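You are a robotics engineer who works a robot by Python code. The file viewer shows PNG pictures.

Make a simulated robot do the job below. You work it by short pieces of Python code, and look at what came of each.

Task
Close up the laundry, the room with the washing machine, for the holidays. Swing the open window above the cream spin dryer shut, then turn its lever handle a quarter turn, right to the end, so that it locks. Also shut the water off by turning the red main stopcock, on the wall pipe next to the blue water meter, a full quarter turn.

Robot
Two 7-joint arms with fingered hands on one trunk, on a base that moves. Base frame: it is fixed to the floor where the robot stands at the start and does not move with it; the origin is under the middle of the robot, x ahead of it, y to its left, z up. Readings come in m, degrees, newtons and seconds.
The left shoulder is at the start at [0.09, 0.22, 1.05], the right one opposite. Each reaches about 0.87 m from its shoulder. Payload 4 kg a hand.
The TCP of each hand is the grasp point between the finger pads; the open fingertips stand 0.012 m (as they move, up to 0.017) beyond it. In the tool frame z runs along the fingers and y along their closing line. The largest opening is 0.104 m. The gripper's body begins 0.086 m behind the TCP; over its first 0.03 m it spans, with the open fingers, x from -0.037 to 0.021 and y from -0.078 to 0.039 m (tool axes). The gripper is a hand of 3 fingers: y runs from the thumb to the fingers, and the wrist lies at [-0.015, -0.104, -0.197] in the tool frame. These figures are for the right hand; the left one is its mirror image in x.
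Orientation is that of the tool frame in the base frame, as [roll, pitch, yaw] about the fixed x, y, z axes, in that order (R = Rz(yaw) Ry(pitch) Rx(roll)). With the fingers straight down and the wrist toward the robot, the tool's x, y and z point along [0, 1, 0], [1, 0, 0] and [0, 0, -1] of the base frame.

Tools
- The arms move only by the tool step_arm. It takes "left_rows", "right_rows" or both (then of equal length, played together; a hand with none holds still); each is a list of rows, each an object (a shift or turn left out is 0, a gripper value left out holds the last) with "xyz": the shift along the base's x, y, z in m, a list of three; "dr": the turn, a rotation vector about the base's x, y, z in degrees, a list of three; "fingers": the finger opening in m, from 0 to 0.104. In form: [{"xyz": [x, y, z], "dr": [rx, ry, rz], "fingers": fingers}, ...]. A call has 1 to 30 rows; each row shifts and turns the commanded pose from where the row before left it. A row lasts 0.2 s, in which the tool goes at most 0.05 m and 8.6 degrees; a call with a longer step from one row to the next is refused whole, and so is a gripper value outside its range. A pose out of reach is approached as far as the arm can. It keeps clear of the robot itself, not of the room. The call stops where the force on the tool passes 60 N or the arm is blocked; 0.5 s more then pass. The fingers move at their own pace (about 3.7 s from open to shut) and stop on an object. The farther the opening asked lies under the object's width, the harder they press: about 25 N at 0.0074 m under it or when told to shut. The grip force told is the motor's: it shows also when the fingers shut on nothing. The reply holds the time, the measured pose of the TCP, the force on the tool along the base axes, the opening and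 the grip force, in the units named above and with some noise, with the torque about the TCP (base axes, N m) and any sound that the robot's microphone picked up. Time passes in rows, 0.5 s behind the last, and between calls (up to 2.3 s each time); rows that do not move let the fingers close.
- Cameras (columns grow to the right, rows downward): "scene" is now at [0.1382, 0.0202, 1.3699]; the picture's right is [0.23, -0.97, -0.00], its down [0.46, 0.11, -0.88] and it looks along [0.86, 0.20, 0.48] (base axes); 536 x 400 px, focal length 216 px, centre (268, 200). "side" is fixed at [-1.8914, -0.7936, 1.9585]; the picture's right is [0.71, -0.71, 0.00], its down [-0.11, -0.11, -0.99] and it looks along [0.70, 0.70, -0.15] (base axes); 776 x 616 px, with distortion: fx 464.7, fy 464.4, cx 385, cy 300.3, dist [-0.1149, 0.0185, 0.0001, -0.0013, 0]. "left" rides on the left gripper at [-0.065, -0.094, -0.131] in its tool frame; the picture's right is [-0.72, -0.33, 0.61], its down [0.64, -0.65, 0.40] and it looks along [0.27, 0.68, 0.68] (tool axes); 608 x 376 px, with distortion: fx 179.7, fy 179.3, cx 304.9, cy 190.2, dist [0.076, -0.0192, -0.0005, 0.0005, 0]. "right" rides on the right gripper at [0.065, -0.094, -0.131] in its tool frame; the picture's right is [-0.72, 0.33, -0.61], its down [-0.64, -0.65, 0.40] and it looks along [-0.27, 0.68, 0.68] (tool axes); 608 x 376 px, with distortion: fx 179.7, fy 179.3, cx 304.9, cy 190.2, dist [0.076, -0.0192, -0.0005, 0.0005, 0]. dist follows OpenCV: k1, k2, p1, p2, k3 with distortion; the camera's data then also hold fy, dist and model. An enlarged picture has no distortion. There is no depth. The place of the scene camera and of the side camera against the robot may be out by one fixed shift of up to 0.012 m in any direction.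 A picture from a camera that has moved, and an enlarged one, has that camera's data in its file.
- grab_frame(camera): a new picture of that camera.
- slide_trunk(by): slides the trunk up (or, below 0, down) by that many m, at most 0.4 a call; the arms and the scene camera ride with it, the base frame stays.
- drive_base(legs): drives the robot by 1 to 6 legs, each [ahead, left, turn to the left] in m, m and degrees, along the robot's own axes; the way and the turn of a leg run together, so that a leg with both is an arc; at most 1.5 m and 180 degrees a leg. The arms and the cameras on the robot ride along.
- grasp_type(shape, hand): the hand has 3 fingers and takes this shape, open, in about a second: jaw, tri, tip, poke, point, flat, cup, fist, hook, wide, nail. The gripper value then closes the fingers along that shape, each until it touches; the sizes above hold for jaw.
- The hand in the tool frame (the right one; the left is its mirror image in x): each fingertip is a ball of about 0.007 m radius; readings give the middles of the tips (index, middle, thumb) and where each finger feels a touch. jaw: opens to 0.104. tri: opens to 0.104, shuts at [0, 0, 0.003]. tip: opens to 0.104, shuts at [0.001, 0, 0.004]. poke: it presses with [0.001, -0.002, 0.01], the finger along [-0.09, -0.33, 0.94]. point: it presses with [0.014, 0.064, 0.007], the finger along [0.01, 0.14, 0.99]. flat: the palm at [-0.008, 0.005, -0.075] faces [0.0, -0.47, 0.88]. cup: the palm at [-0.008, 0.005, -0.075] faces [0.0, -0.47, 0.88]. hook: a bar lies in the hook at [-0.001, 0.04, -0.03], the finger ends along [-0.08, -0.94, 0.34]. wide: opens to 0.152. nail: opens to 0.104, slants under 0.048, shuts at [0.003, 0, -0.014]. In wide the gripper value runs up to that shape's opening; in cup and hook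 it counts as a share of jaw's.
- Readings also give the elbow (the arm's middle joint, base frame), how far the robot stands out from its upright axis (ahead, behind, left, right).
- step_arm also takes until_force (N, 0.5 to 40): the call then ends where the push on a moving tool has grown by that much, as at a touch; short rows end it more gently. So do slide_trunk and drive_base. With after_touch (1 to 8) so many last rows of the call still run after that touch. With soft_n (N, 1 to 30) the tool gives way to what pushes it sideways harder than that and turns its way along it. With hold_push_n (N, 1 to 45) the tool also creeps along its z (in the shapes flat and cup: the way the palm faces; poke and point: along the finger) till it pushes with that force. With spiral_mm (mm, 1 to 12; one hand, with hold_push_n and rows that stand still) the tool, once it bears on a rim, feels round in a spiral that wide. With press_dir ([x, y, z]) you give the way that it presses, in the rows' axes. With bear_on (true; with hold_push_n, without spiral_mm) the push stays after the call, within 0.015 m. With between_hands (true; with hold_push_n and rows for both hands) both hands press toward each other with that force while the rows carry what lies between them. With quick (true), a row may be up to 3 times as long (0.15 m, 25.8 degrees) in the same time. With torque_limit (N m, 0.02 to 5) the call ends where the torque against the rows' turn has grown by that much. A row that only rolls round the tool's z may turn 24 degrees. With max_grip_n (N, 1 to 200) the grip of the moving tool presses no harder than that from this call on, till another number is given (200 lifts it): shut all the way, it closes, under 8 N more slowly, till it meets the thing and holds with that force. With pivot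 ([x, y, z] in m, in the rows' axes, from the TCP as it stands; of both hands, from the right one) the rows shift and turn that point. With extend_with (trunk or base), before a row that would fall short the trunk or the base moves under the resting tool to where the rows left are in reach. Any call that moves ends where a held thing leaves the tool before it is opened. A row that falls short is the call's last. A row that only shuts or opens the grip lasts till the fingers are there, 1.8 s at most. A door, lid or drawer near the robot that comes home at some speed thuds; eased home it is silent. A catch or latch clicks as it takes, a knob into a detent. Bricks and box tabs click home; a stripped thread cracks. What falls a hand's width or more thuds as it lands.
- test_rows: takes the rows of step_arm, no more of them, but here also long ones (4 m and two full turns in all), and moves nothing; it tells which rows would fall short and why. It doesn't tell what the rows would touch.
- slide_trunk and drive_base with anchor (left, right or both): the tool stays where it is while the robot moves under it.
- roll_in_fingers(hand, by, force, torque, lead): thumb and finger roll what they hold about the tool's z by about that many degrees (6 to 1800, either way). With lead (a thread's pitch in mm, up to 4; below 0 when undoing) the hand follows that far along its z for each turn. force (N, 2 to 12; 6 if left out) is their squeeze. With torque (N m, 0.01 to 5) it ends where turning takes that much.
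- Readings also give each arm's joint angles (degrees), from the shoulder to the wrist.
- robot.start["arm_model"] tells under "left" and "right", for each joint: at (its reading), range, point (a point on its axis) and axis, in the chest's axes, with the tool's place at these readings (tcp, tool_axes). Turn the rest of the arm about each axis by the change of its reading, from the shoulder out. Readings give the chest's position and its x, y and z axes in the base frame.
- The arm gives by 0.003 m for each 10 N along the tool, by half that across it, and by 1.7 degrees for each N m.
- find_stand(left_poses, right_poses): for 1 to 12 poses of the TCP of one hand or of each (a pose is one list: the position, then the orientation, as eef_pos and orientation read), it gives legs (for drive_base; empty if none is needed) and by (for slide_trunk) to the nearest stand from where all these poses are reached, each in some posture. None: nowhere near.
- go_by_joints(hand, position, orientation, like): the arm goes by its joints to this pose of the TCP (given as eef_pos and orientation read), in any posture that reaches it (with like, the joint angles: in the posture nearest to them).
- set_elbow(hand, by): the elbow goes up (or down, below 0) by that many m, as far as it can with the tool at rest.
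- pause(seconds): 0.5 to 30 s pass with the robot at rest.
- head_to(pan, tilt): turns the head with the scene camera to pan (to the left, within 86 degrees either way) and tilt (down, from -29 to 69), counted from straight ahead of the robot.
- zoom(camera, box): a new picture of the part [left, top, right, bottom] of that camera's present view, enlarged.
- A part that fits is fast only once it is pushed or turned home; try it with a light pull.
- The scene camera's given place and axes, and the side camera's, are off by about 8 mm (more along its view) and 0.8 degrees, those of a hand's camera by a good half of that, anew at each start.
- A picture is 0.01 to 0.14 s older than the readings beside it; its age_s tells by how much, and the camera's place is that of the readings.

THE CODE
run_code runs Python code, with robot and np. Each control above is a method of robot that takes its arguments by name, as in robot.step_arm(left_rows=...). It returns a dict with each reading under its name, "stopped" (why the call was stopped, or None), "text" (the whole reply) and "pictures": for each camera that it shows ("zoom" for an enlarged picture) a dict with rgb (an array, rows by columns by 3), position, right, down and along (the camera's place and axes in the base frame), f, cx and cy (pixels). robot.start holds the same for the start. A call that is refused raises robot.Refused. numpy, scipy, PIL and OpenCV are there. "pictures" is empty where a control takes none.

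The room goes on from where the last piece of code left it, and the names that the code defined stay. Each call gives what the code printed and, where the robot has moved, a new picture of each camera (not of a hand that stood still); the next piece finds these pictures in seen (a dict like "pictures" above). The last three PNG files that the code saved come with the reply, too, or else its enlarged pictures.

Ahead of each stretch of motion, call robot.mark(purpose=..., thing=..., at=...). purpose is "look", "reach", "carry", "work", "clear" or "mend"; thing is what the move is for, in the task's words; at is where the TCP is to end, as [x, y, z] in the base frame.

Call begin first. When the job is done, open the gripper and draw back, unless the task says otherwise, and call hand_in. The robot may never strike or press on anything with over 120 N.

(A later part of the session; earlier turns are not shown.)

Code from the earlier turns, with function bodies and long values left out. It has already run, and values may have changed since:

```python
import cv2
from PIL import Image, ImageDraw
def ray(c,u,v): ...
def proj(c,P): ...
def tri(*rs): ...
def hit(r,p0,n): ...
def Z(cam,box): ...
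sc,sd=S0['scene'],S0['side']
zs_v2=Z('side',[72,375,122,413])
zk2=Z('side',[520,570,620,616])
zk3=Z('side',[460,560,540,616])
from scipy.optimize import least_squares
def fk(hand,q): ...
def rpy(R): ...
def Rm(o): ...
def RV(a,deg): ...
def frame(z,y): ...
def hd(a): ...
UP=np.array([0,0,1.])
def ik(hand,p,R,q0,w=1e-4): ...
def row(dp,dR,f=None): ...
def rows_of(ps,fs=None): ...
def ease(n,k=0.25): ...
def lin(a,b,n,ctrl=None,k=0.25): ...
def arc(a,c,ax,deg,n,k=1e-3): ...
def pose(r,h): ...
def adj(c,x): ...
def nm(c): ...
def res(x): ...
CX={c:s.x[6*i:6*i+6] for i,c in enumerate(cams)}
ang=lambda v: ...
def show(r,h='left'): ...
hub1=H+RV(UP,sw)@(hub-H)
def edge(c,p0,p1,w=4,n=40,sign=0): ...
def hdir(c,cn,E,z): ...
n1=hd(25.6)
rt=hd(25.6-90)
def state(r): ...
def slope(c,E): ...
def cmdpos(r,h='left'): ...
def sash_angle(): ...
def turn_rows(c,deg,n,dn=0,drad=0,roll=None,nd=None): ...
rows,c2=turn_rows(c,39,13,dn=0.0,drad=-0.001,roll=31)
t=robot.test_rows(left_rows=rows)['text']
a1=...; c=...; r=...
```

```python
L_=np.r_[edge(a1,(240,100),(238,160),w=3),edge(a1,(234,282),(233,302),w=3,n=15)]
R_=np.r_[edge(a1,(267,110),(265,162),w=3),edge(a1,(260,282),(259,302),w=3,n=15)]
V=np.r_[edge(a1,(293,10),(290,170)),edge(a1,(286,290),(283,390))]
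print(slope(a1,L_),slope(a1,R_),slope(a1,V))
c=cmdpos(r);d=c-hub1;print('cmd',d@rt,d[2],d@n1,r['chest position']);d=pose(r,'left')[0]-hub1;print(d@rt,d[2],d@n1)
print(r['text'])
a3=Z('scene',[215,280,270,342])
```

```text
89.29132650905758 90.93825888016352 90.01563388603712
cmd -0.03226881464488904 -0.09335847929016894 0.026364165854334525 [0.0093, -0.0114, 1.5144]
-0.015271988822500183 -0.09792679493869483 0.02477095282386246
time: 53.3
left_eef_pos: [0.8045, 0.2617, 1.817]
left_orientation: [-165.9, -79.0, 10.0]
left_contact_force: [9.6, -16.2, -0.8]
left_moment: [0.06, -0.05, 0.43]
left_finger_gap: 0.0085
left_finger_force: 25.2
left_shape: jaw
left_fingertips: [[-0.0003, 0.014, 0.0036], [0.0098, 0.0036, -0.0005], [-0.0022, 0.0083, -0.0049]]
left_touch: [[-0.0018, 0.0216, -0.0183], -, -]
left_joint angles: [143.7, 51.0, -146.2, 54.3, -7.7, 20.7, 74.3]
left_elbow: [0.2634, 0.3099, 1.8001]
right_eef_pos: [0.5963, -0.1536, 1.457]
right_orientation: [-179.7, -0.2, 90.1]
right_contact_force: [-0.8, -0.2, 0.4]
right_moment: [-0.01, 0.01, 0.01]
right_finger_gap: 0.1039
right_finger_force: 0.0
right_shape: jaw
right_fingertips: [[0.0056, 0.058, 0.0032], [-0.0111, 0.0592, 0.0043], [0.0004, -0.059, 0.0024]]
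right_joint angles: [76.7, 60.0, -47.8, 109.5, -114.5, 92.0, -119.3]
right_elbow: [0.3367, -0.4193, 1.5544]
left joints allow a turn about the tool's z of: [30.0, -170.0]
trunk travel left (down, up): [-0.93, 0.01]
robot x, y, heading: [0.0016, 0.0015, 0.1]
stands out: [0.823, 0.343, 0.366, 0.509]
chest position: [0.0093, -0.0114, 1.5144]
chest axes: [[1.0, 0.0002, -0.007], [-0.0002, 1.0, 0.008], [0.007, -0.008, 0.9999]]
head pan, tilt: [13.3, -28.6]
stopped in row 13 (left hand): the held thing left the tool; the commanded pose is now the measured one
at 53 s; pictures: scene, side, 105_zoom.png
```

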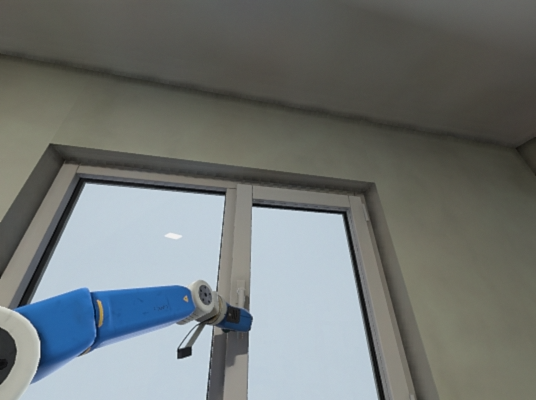

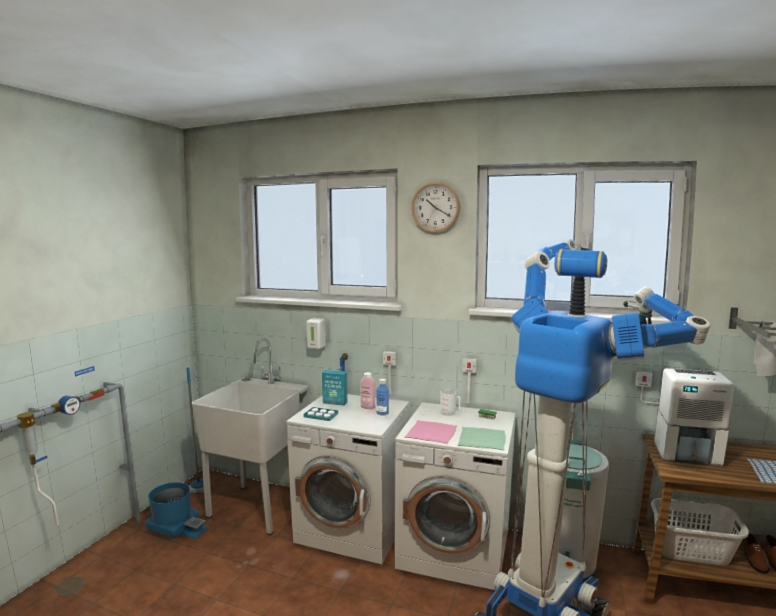

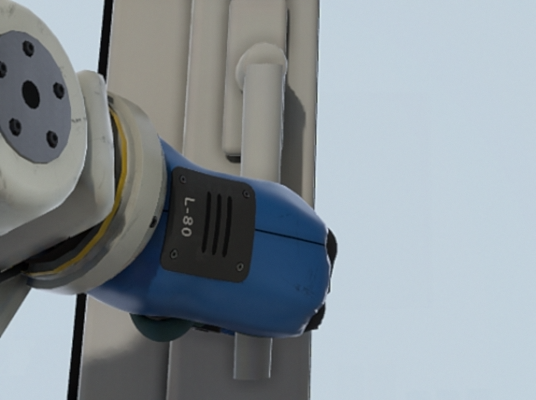

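```python
robot.mark(purpose='work',thing='lever handle of the window (light pull to try the lock)',at=[float(x) for x in hub1-0.097*UP+0.008*n1])
I3=np.eye(3)
rows=[row(0.010*rt-0.001*UP,I3),row(0.011*rt-0.001*UP-0.003*n1,RV(n1,-1)),row(0.010*rt-0.001*UP-0.006*n1,RV(n1,-1)),row(-0.006*n1,I3),row(-0.005*n1,I3),{},{}]
r=robot.step_arm(left_rows=rows);state(r)
print(sash_angle())
a2=Z('left',[220,150,380,310])
```

```text
pos ang 94.5 roll 89.4 rad 0.0979 depth 0.0222 | F tang 2.1 rad -10.6 n 18.8 M -0.19 gap 0.0021 grip 24.9 None
   tips [[-0.0078, 0.0082, 0.004], [0.0111, -0.0005, -0.0004], [-0.0008, 0.0028, -0.0022]] touch [[-0.0091, 0.0136, -0.0171], None, [-0.0013, 0.0004, -0.0106]] []
(np.float64(0.16242298140016942), np.float64(0.00018311626653086253), np.float64(0.0003499631971498611))
at 55 s; pictures: scene, right, left, side, 108_zoom.png, 109_zoom.png
```

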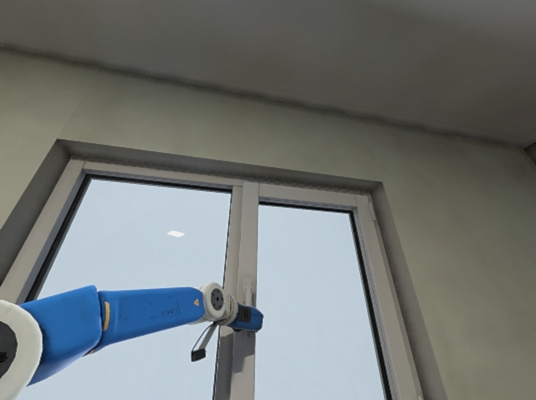

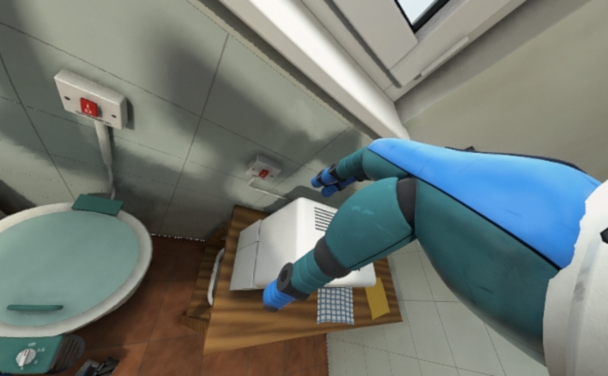

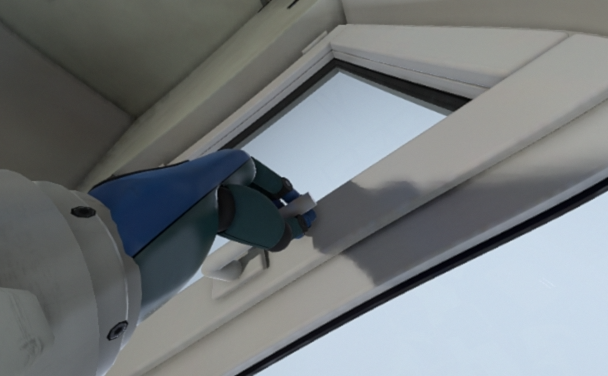

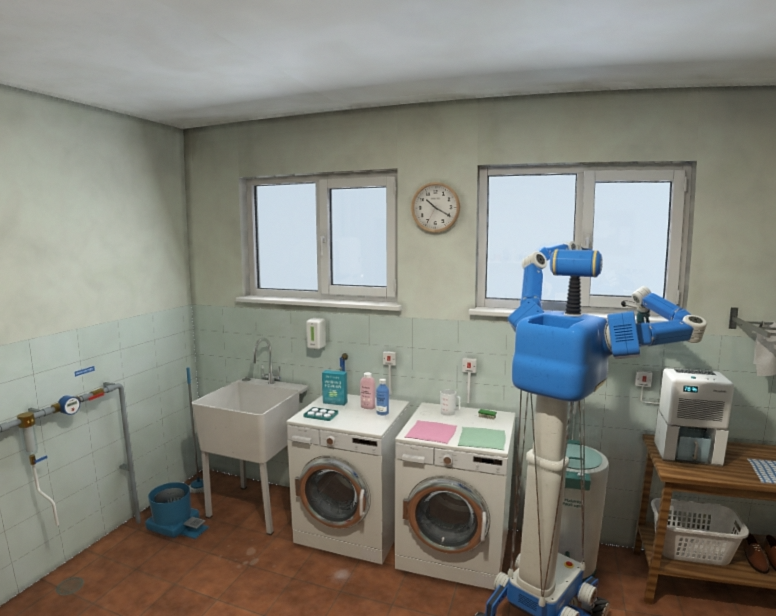

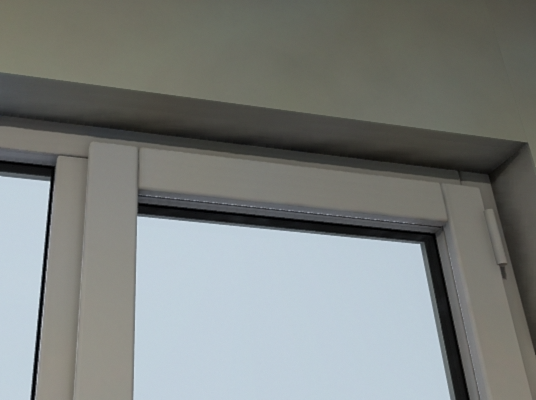

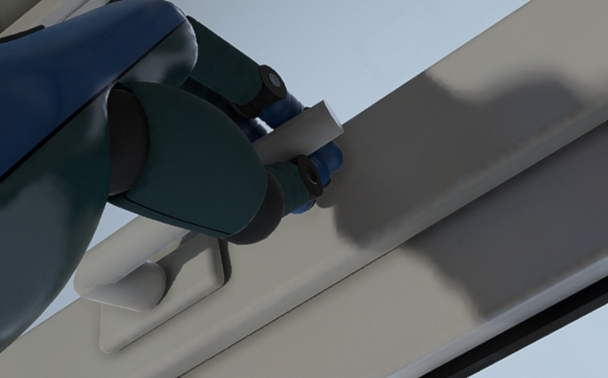

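```python
nw=hd(25.7);uw=hd(115.7)
A_=lambda c:adj(c,CX['side'])
for uv in [(0,605),(100,541),(50,574)]:
    w=hit(ray(A_(sd),*uv),[0,0,0],UP);print('wall',w,w@nw,w@uw)
for nm_,uv in {'hub':(455,312),'end':(268,381),'end2':(500,297)}.items():
    w=hit(ray(A_(zs_v2),*uv),2.57*uw,uw);print(nm_,w,w@nw)
rim=[(128,497),(133,550),(158,610),(390,395),(480,447),(540,492),(590,555),(613,612)]
for h in (0.06,0.09,0.12,0.15,0.18):
    W=np.array([hit(ray(A_(zk2),*uv),[0,0,h],UP) for uv in rim])[:,:2]
    s_=least_squares(lambda x:np.linalg.norm(W-x[:2],axis=1)-x[2],[0,-.2,.15]);print(h,s_.x,np.abs(s_.fun).max())
print('FR bottom',hit(ray(A_(zk2),635,566),[0,0,0],UP))
for y in (-0.2,-0.22,-0.24):
    print(y,[hit(ray(A_(zk2),*uv),[0,y,0],[0,1,0]) for uv in [(663,480),(640,558),(678,400)]])
print('washer corner',hit(ray(A_(zk3),340,328),[0,0,0],UP),hit(ray(A_(zk3),0,245),[0,0,0],UP))
w=hit(ray(A_(zk3),0,245),[0,0,0],UP);print(hit(ray(A_(zk3),384,100),w,nw))
zk4=Z('side',[460,540,640,616])
zr=Z('right',[0,280,220,376])
```

```text
wall [-2.0103  2.0501  0.    ] -0.9224266359637536 2.719107361567413
wall [-1.4211  2.3065  0.    ] -0.2803225423838522 2.694587396073071
wall [-1.7425  2.158   0.    ] -0.6342814432705073 2.70019053266874
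hub [-1.3037  2.2247  1.0027] -0.2099977169941521
end [-1.3802  2.1879  1.0025] -0.29486549638716586
end2 [-1.2847  2.2339  1.002 ] -0.18887094858491088
0.06 [ 0.0312 -0.1202  0.1537] 0.002597142677221942
0.09 [ 0.0007 -0.1309  0.1512] 0.0025561073869567186
0.12 [-0.0297 -0.1416  0.1488] 0.002515072144232716
0.15 [-0.0602 -0.1524  0.1464] 0.002474038357296593
0.18 [-0.0907 -0.1631  0.144 ] 0.0024330009554594523
FR bottom [ 0.2244 -0.23   -0.    ]
-0.2 [array([ 0.3883, -0.2   , -0.0684]), array([ 0.3472, -0.2   , -0.1046]), array([ 0.4093, -0.2   , -0.0156])]
-0.22 [array([ 0.3119, -0.22  , -0.0006]), array([ 0.2722, -0.22  , -0.0356]), array([ 0.3321, -0.22  ,  0.0505])]
-0.24 [array([ 0.2354, -0.24  ,  0.0672]), array([ 0.1971, -0.24  ,  0.0334]), array([ 0.255 , -0.24  ,  0.1165])]
washer corner [0.0672 0.3086 0.    ] [-0.0239  0.4903  0.    ]
[0.073  0.2889 0.16  ]
at 55 s; pictures: 111_zoom.png, 112_zoom.png
```

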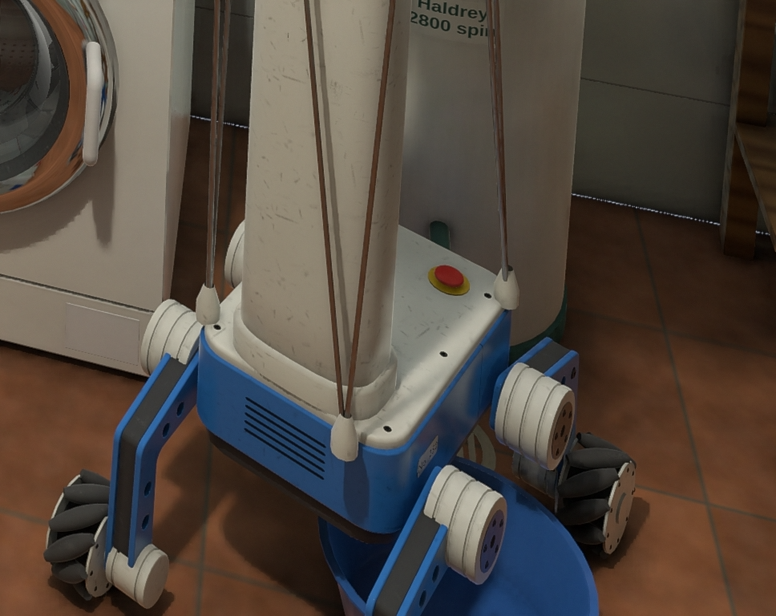

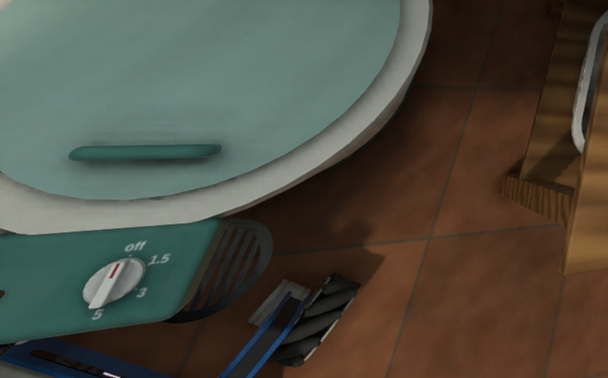

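```python
c=cmdpos(r);p,R=pose(r,'left')
rel=[row(0.006*n1,I3,0.012),row(0.004*n1,I3,0.02),{'fingers':0.055}]
c0=c+0.010*n1
pL=(np.array([0.56,0.16,1.62]),frame(hd(0),UP))
A=[(c0,R),(c0-0.012*n1,R),(c0-0.04*n1,R)]
A+=lin(A[-1],pL,15,ctrl=c0-0.2*n1,k=0.12)[1:]
pr=pose(r,'right');B=lin(pr,(np.array([0.36,-0.38,1.46]),RV([0,1,0],30)@pr[1]),17)
Lr=rel+rows_of(A);Rr=[{}]*3+rows_of(B)
t=robot.test_rows(left_rows=Lr,right_rows=Rr)['text'];print(t)
if t.startswith('every'):
    robot.mark(purpose='clear',thing='lever handle of the window',at=[float(x) for x in pL[0]])
    r=robot.step_arm(left_rows=rel);print(r['stopped'],r['left_finger_gap'],r['left_contact_force'],r.get('left_touch'))
    if r['left_finger_gap']>0.045:
        r=robot.step_arm(left_rows=Lr[3:],right_rows=Rr[3:]);print(r['text'])
        a1=Z('scene',[195,270,295,360])
```

```text
left hand would fall short: row 15, 16, 17, 18 (row 15: joint 5, 7 at its end (1 is at the shoulder); short by 0.023 m and 7.0 degrees; another posture of the arm reaches the last pose; with extend_with the robot looks for a place from which the rows are in reach)
left fingertips at the last pose, as now bent (base frame): [[0.564, 0.151, 1.628], [0.56, 0.17, 1.62], [0.558, 0.158, 1.623]]
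right fingertips at the last pose, as now bent (base frame): [[0.401, -0.38, 1.432], [0.401, -0.397, 1.431], [0.3, -0.386, 1.492]]
at 55 s; pictures: scene, side
```

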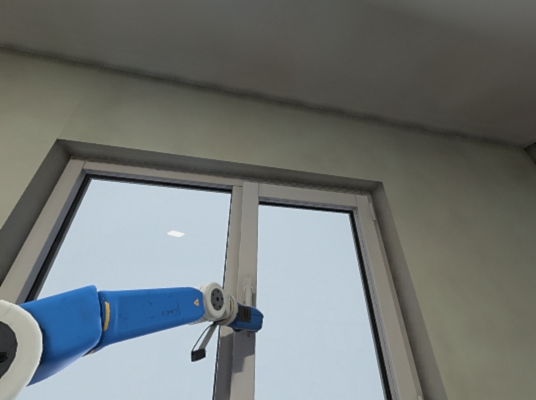

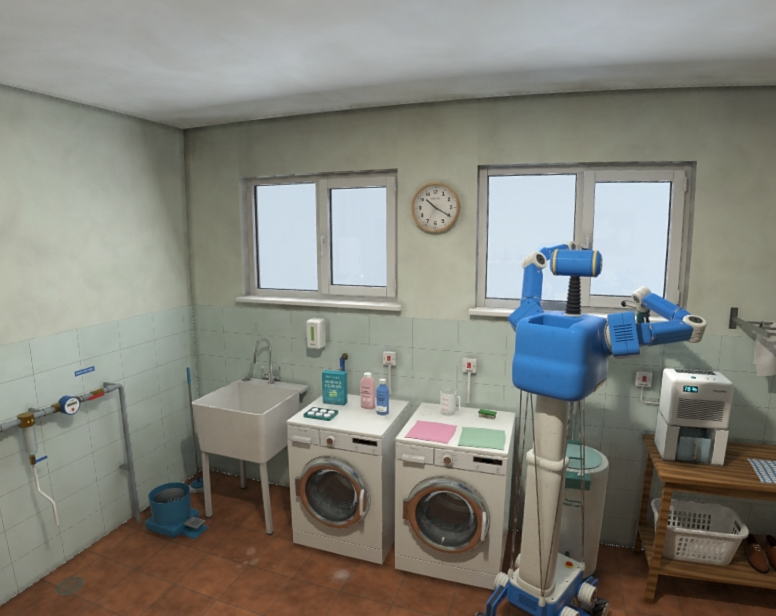

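```python
def mk(pL):
    A=[(c0,R),(c0-0.012*n1,R),(c0-0.04*n1,R)]
    return A+lin(A[-1],pL,15,ctrl=c0-0.2*n1,k=0.12)[1:]
for nm_,pL in {'yright':(np.array([0.52,0.12,1.58]),frame(hd(0),[0,-1,0])),
 'yright45':(np.array([0.54,0.14,1.60]),frame(hd(0),[0,-1,1])),
 'down':(np.array([0.50,0.24,1.50]),frame(-UP,[1,0,0])),
 'yup_far':(np.array([0.60,0.22,1.52]),frame(hd(0),UP)),
 'yup_low':(np.array([0.55,0.22,1.42]),frame(hd(0),UP)),
 'yup_in':(np.array([0.55,0.05,1.55]),frame(hd(0),UP)),
 }.items():
    print(nm_,robot.test_rows(left_rows=rel+rows_of(mk(pL)))['text'].split('\n')[0])
```

```text
yright left hand would fall short: row 19 (row 19: joint 4, 7 at its end (1 is at the shoulder); short by 0.012 m and 0.0 degrees; another posture of the arm reaches the last pose; with extend_with the robot looks for a place from which the rows are in reach)
yright45 every row is in reach
down left hand would fall short: row 14, 15, 16, 17, 18, 19, 20 (row 14: joint 6, 7 at its end (1 is at the shoulder); short by 0.02 m and 4.0 degrees; another posture of the arm reaches the last pose; with extend_with the robot looks for a place from which the rows are in reach)
yup_far every row is in reach
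yup_low every row is in reach
yup_in left hand would fall short: row 14, 15, 16, 17, 18, 19, 20 (row 14: joint 5, 7 at its end (1 is at the shoulder); short by 0.031 m and 7.0 degrees; another posture of the arm reaches the last pose; with extend_with the robot looks for a place from which the rows are in reach)
at 55 s; pictures: scene, side
```

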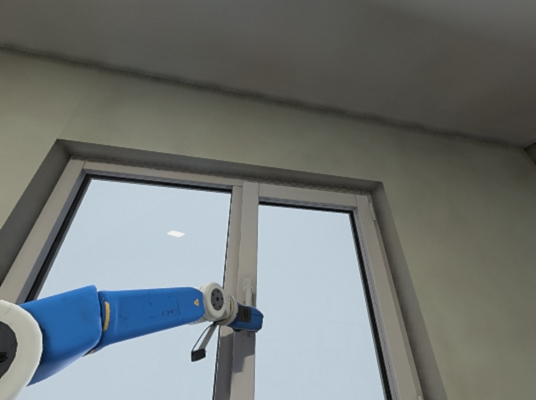

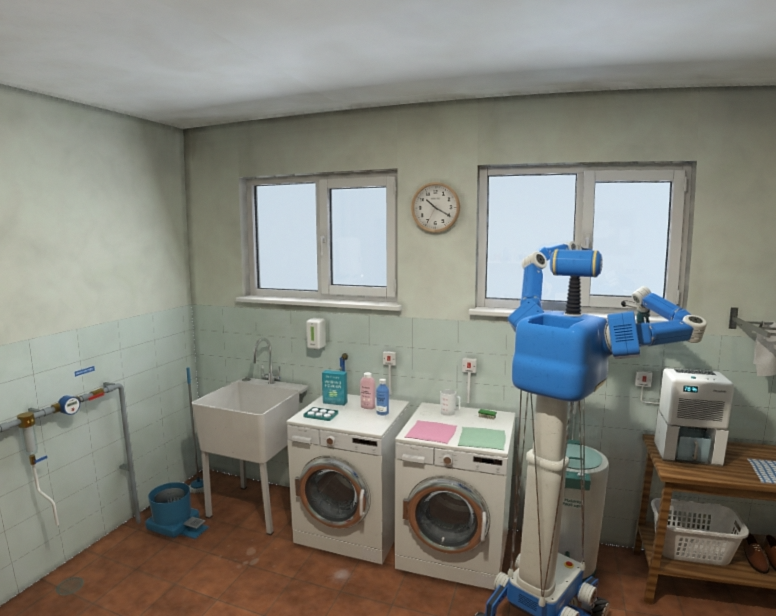

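```python
pL=(np.array([0.58,0.22,1.52]),frame(hd(0),UP));A=mk(pL)
Lr=rel+rows_of(A);Rr=[{}]*3+rows_of(B)
t=robot.test_rows(left_rows=Lr,right_rows=Rr)['text'];print(t)
if t.startswith('every'):
    robot.mark(purpose='clear',thing='lever handle of the window',at=[float(x) for x in pL[0]])
    r=robot.step_arm(left_rows=rel);print(r['stopped'],r['left_finger_gap'],r['left_contact_force'],r.get('left_touch'))
    if r['left_finger_gap']>0.045:
        r=robot.step_arm(left_rows=Lr[3:],right_rows=Rr[3:]);print(r['text'])
        a1=Z('scene',[195,270,295,360])
```

```text
every row is in reach
left fingertips at the last pose, as now bent (base frame): [[0.584, 0.211, 1.528], [0.58, 0.23, 1.52], [0.578, 0.218, 1.523]]
right fingertips at the last pose, as now bent (base frame): [[0.401, -0.38, 1.432], [0.401, -0.397, 1.431], [0.3, -0.386, 1.492]]
None 0.0547 [-0.1, 0.3, 0.1] None
time: 64.0
left_eef_pos: [0.5769, 0.2175, 1.5218]
left_orientation: [89.6, -0.7, 90.3]
left_contact_force: [0.3, 0.6, 0.3]
left_moment: [0.03, 0.01, 0.01]
left_finger_gap: 0.0547
left_finger_force: 0.0
left_shape: jaw
left_fingertips: [[-0.0065, 0.0339, 0.0037], [0.0107, 0.0345, 0.0036], [0.0003, -0.0351, 0.0034]]
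left_joint angles: [7.4, -1.6, 4.9, 130.5, -161.1, 10.5, 160.6]
left_elbow: [0.139, 0.2173, 1.2018]
right_eef_pos: [0.352, -0.385, 1.4634]
right_orientation: [-150.0, 0.0, 90.0]
right_contact_force: [-0.6, -0.2, 0.0]
right_moment: [0.07, -0.01, 0.03]
right_finger_gap: 0.1039
right_finger_force: 0.0
right_shape: jaw
right_fingertips: [[0.0056, 0.058, 0.0032], [-0.0111, 0.0592, 0.0043], [0.0004, -0.059, 0.0024]]
right_joint angles: [50.9, 121.0, -36.9, 121.9, -62.0, 84.2, -155.4]
right_elbow: [0.0554, -0.5088, 1.6709]
left joints allow a turn about the tool's z of: [300.0, 0.0]
right joints allow a turn about the tool's z of: [40.0, -10.0]
trunk travel left (down, up): [-0.93, 0.01]
robot x, y, heading: [0.0016, 0.0011, 0.1]
stands out: [0.592, 0.343, 0.294, 0.588]
chest position: [0.0026, -0.0013, 1.5151]
chest axes: [[1.0, 0.0, -0.0016], [0.0, 1.0, 0.0012], [0.0016, -0.0012, 1.0]]
head pan, tilt: [13.3, -28.6]
at 64 s; pictures: scene, right, left, side, 126_zoom.png
```

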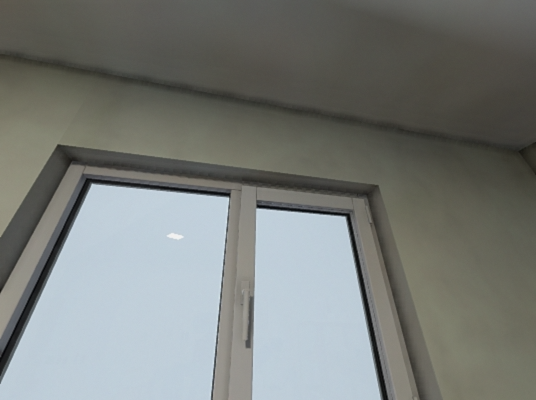

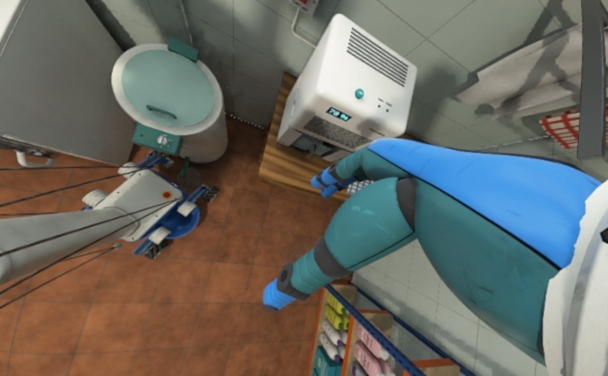

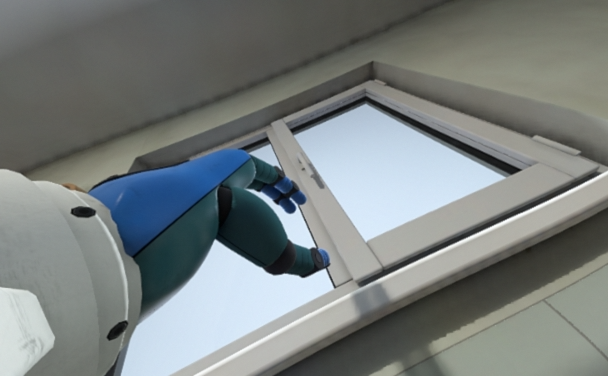

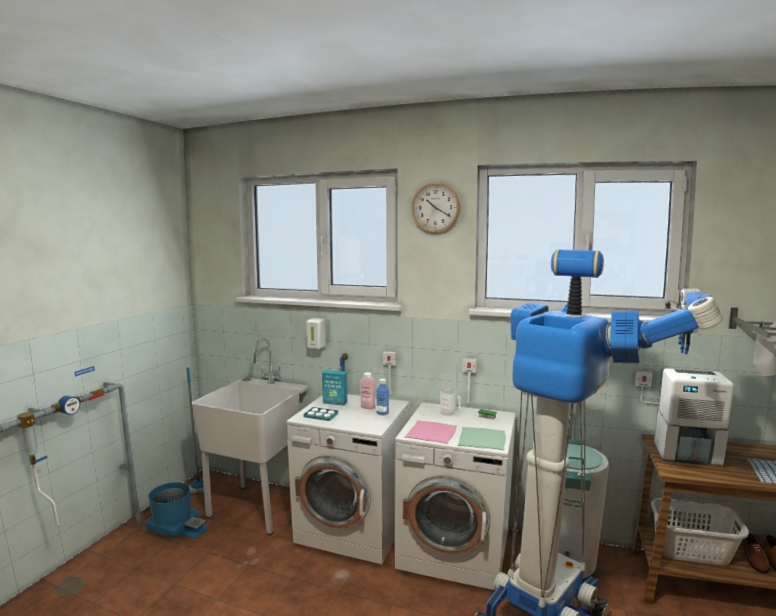

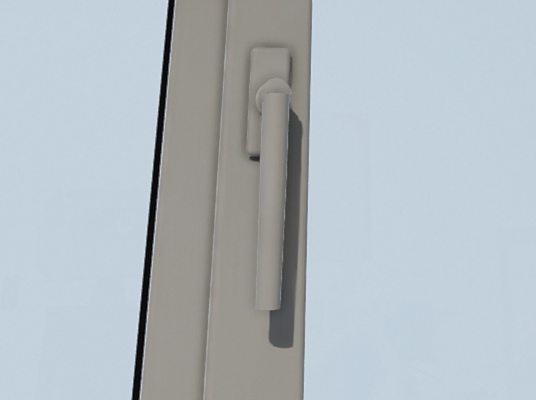

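```python
print(slope(a1,edge(a1,(262,160),(255,300),w=3)),slope(a1,edge(a1,(289,120),(280,300),w=3)),slope(a1,edge(a1,(312,10),(303,390))))
S2=dict(seen)
k1=Z('right',[70,135,235,275])
k2=Z('right',[135,180,225,265])
def topview(c,z,x0,x1,y0,y1,res=0.002,grid=0.1):
    xs=np.arange(x1,x0,-res);ys=np.arange(y1,y0,-res);X,Y=np.meshgrid(xs,ys,indexing='ij')
    W=np.stack([X,Y,0*X+z],-1).reshape(-1,3);uv=proj(c,W).astype(np.float32)
    bad=((W-c['position'])@c['along']/np.linalg.norm(W-c['position'],axis=1))<0.42;uv[:,bad]=-10
    im=cv2.remap(np.ascontiguousarray(c['rgb']),uv[0].reshape(X.shape),uv[1].reshape(X.shape),cv2.INTER_CUBIC)
    im=(255*(im/255.)**0.7).astype(np.uint8)
    im=Image.fromarray(im);d=ImageDraw.Draw(im,'RGBA')
    for g in np.arange(np.ceil(x0/grid)*grid,x1,grid):
        d.line([(0,(x1-g)/res),(len(ys),(x1-g)/res)],fill=(255,255,0,70));d.text((2,(x1-g)/res),f'x{g:.1f}',fill='yellow')
    for g in np.arange(np.ceil(y0/grid)*grid,y1,grid):
        d.line([((y1-g)/res,0),((y1-g)/res,len(xs))],fill=(255,255,0,70));d.text(((y1-g)/res,2),f'y{g:.1f}',fill='yellow')
    return im
topview(k1,0.08,-0.5,0.6,-0.5,0.55,res=0.00125).save('top.png')
Image.fromarray(k1['rgb']).resize((1216,752),Image.LANCZOS).save('k1.png')
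Image.fromarray((255*(k2['rgb']/255.)**0.7).astype(np.uint8)).resize((1216,752),Image.LANCZOS).save('k2.png')
print(k1['position'])
```

```text
89.26621357083188 90.82416391335606 89.97488625184816
[ 0.3361 -0.3193  1.6244]
at 64 s; pictures: top.png, k1.png, k2.png
```

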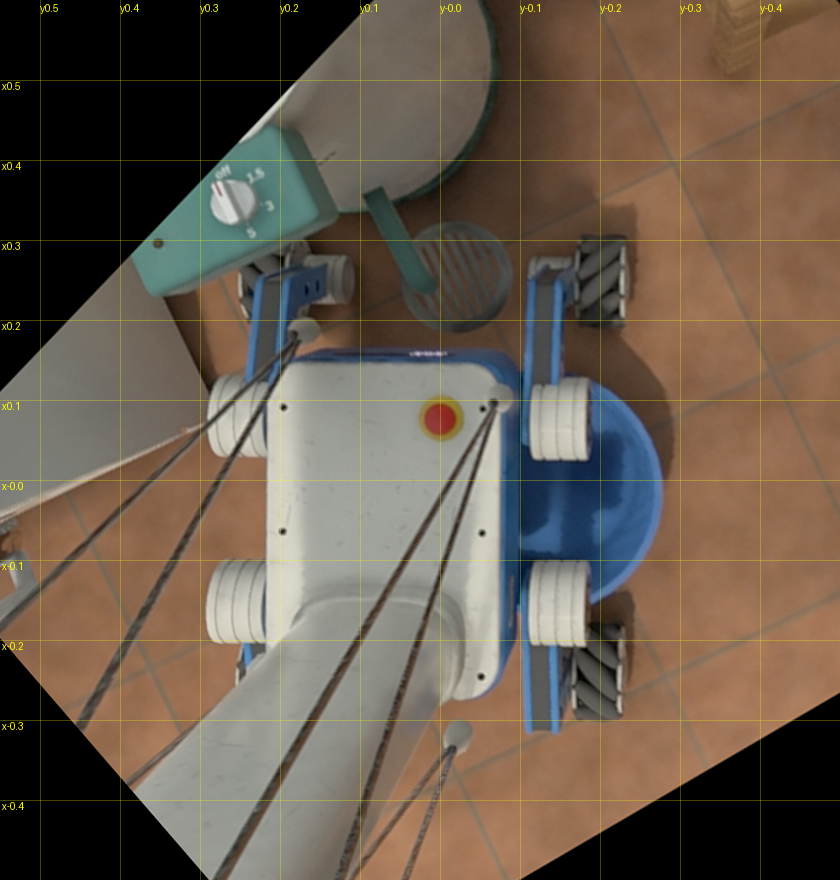

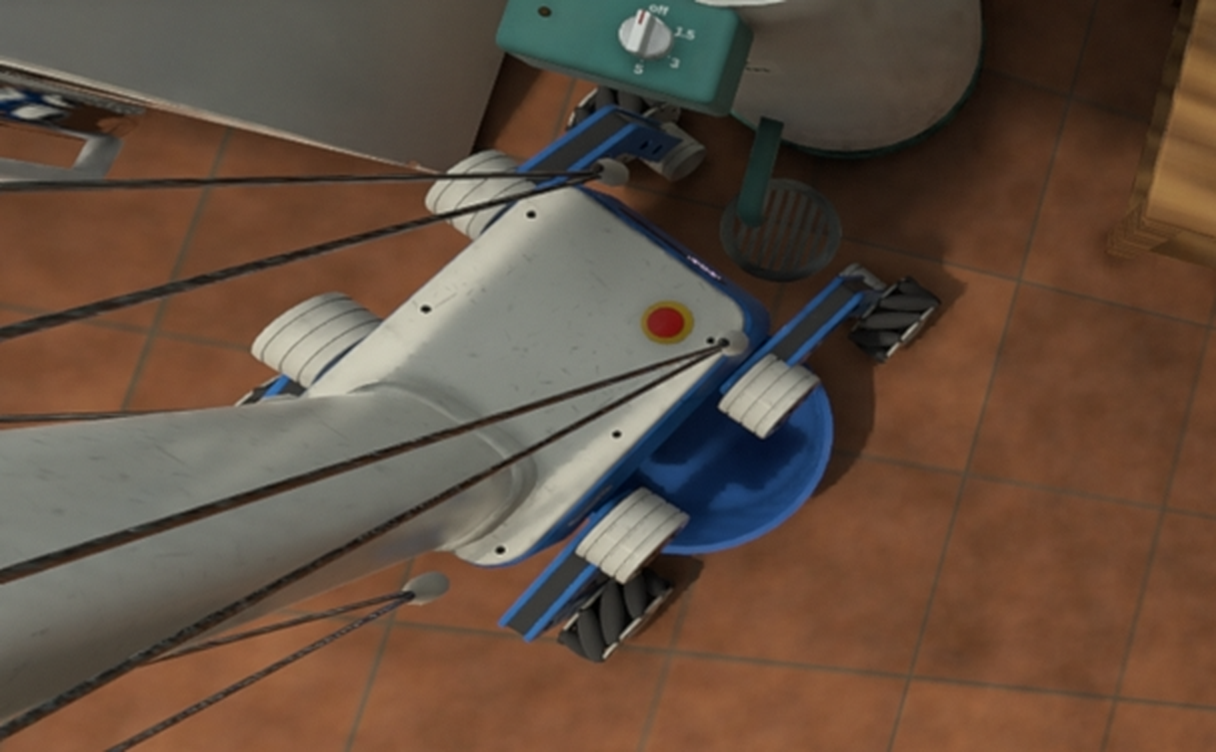

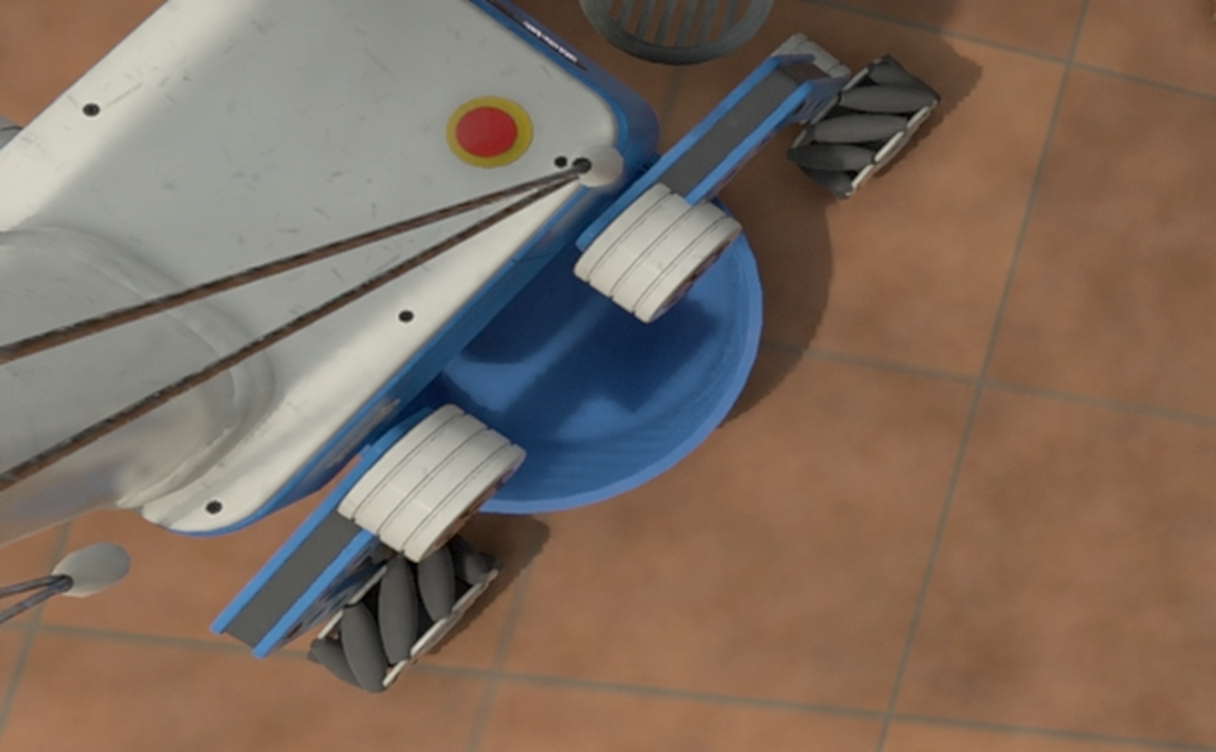

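```python
k3=Z('right',[125,135,235,215])
Image.fromarray((255*(k3['rgb']/255.)**0.7).astype(np.uint8)).resize((1216,752),Image.LANCZOS).save('k3.png')
robot.mark(purpose='look',thing='the way to the red main stopcock, past the basin on the floor',at=[0.577,0.218,1.30])
r=robot.slide_trunk(by=-0.22);print(r['stopped'])
r=robot.head_to(pan=-65,tilt=22);print(r['text'])
k4=Z('right',[120,120,240,210])
Image.fromarray((255*(k4['rgb']/255.)**0.7).astype(np.uint8)).resize((1216,752),Image.LANCZOS).save('k4.png')
k5=Z('right',[120,175,235,280])
Image.fromarray((255*(k5['rgb']/255.)**0.7).astype(np.uint8)).resize((1216,752),Image.LANCZOS).save('k5.png')
```

```text
None
time: 69.2
left_eef_pos: [0.5774, 0.2168, 1.3021]
left_orientation: [89.6, -0.7, 90.3]
left_contact_force: [0.4, 0.3, 0.4]
left_moment: [-0.01, 0.0, 0.0]
left_finger_gap: 0.0547
left_finger_force: 0.1
left_shape: jaw
left_fingertips: [[-0.0065, 0.0339, 0.0037], [0.0107, 0.0345, 0.0036], [0.0003, -0.0351, 0.0034]]
left_joint angles: [7.5, -1.6, 4.9, 130.6, -161.3, 10.8, 160.8]
left_elbow: [0.1409, 0.2166, 0.9826]
right_eef_pos: [0.3525, -0.384, 1.2437]
right_orientation: [-150.0, 0.0, 90.0]
right_contact_force: [0.2, -0.8, -0.7]
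right_moment: [0.03, -0.01, -0.06]
right_finger_gap: 0.1039
right_finger_force: 0.0
right_shape: jaw
right_fingertips: [[0.0056, 0.058, 0.0032], [-0.0111, 0.0592, 0.0043], [0.0004, -0.059, 0.0024]]
right_joint angles: [51.2, 120.9, -37.1, 121.9, -62.0, 84.4, -155.3]
right_elbow: [0.057, -0.509, 1.4476]
trunk travel left (down, up): [-0.71, 0.23]
robot x, y, heading: [0.0016, 0.0011, 0.1]
stands out: [0.591, 0.343, 0.294, 0.588]
chest position: [0.0016, -0.0024, 1.2949]
chest axes: [[1.0, 0.0, -0.0015], [0.0, 1.0, 0.0013], [0.0015, -0.0013, 1.0]]
head pan, tilt: [-64.9, 21.9]
at 69 s; pictures: scene, right, left, side, k3.png, k4.png, k5.png
```

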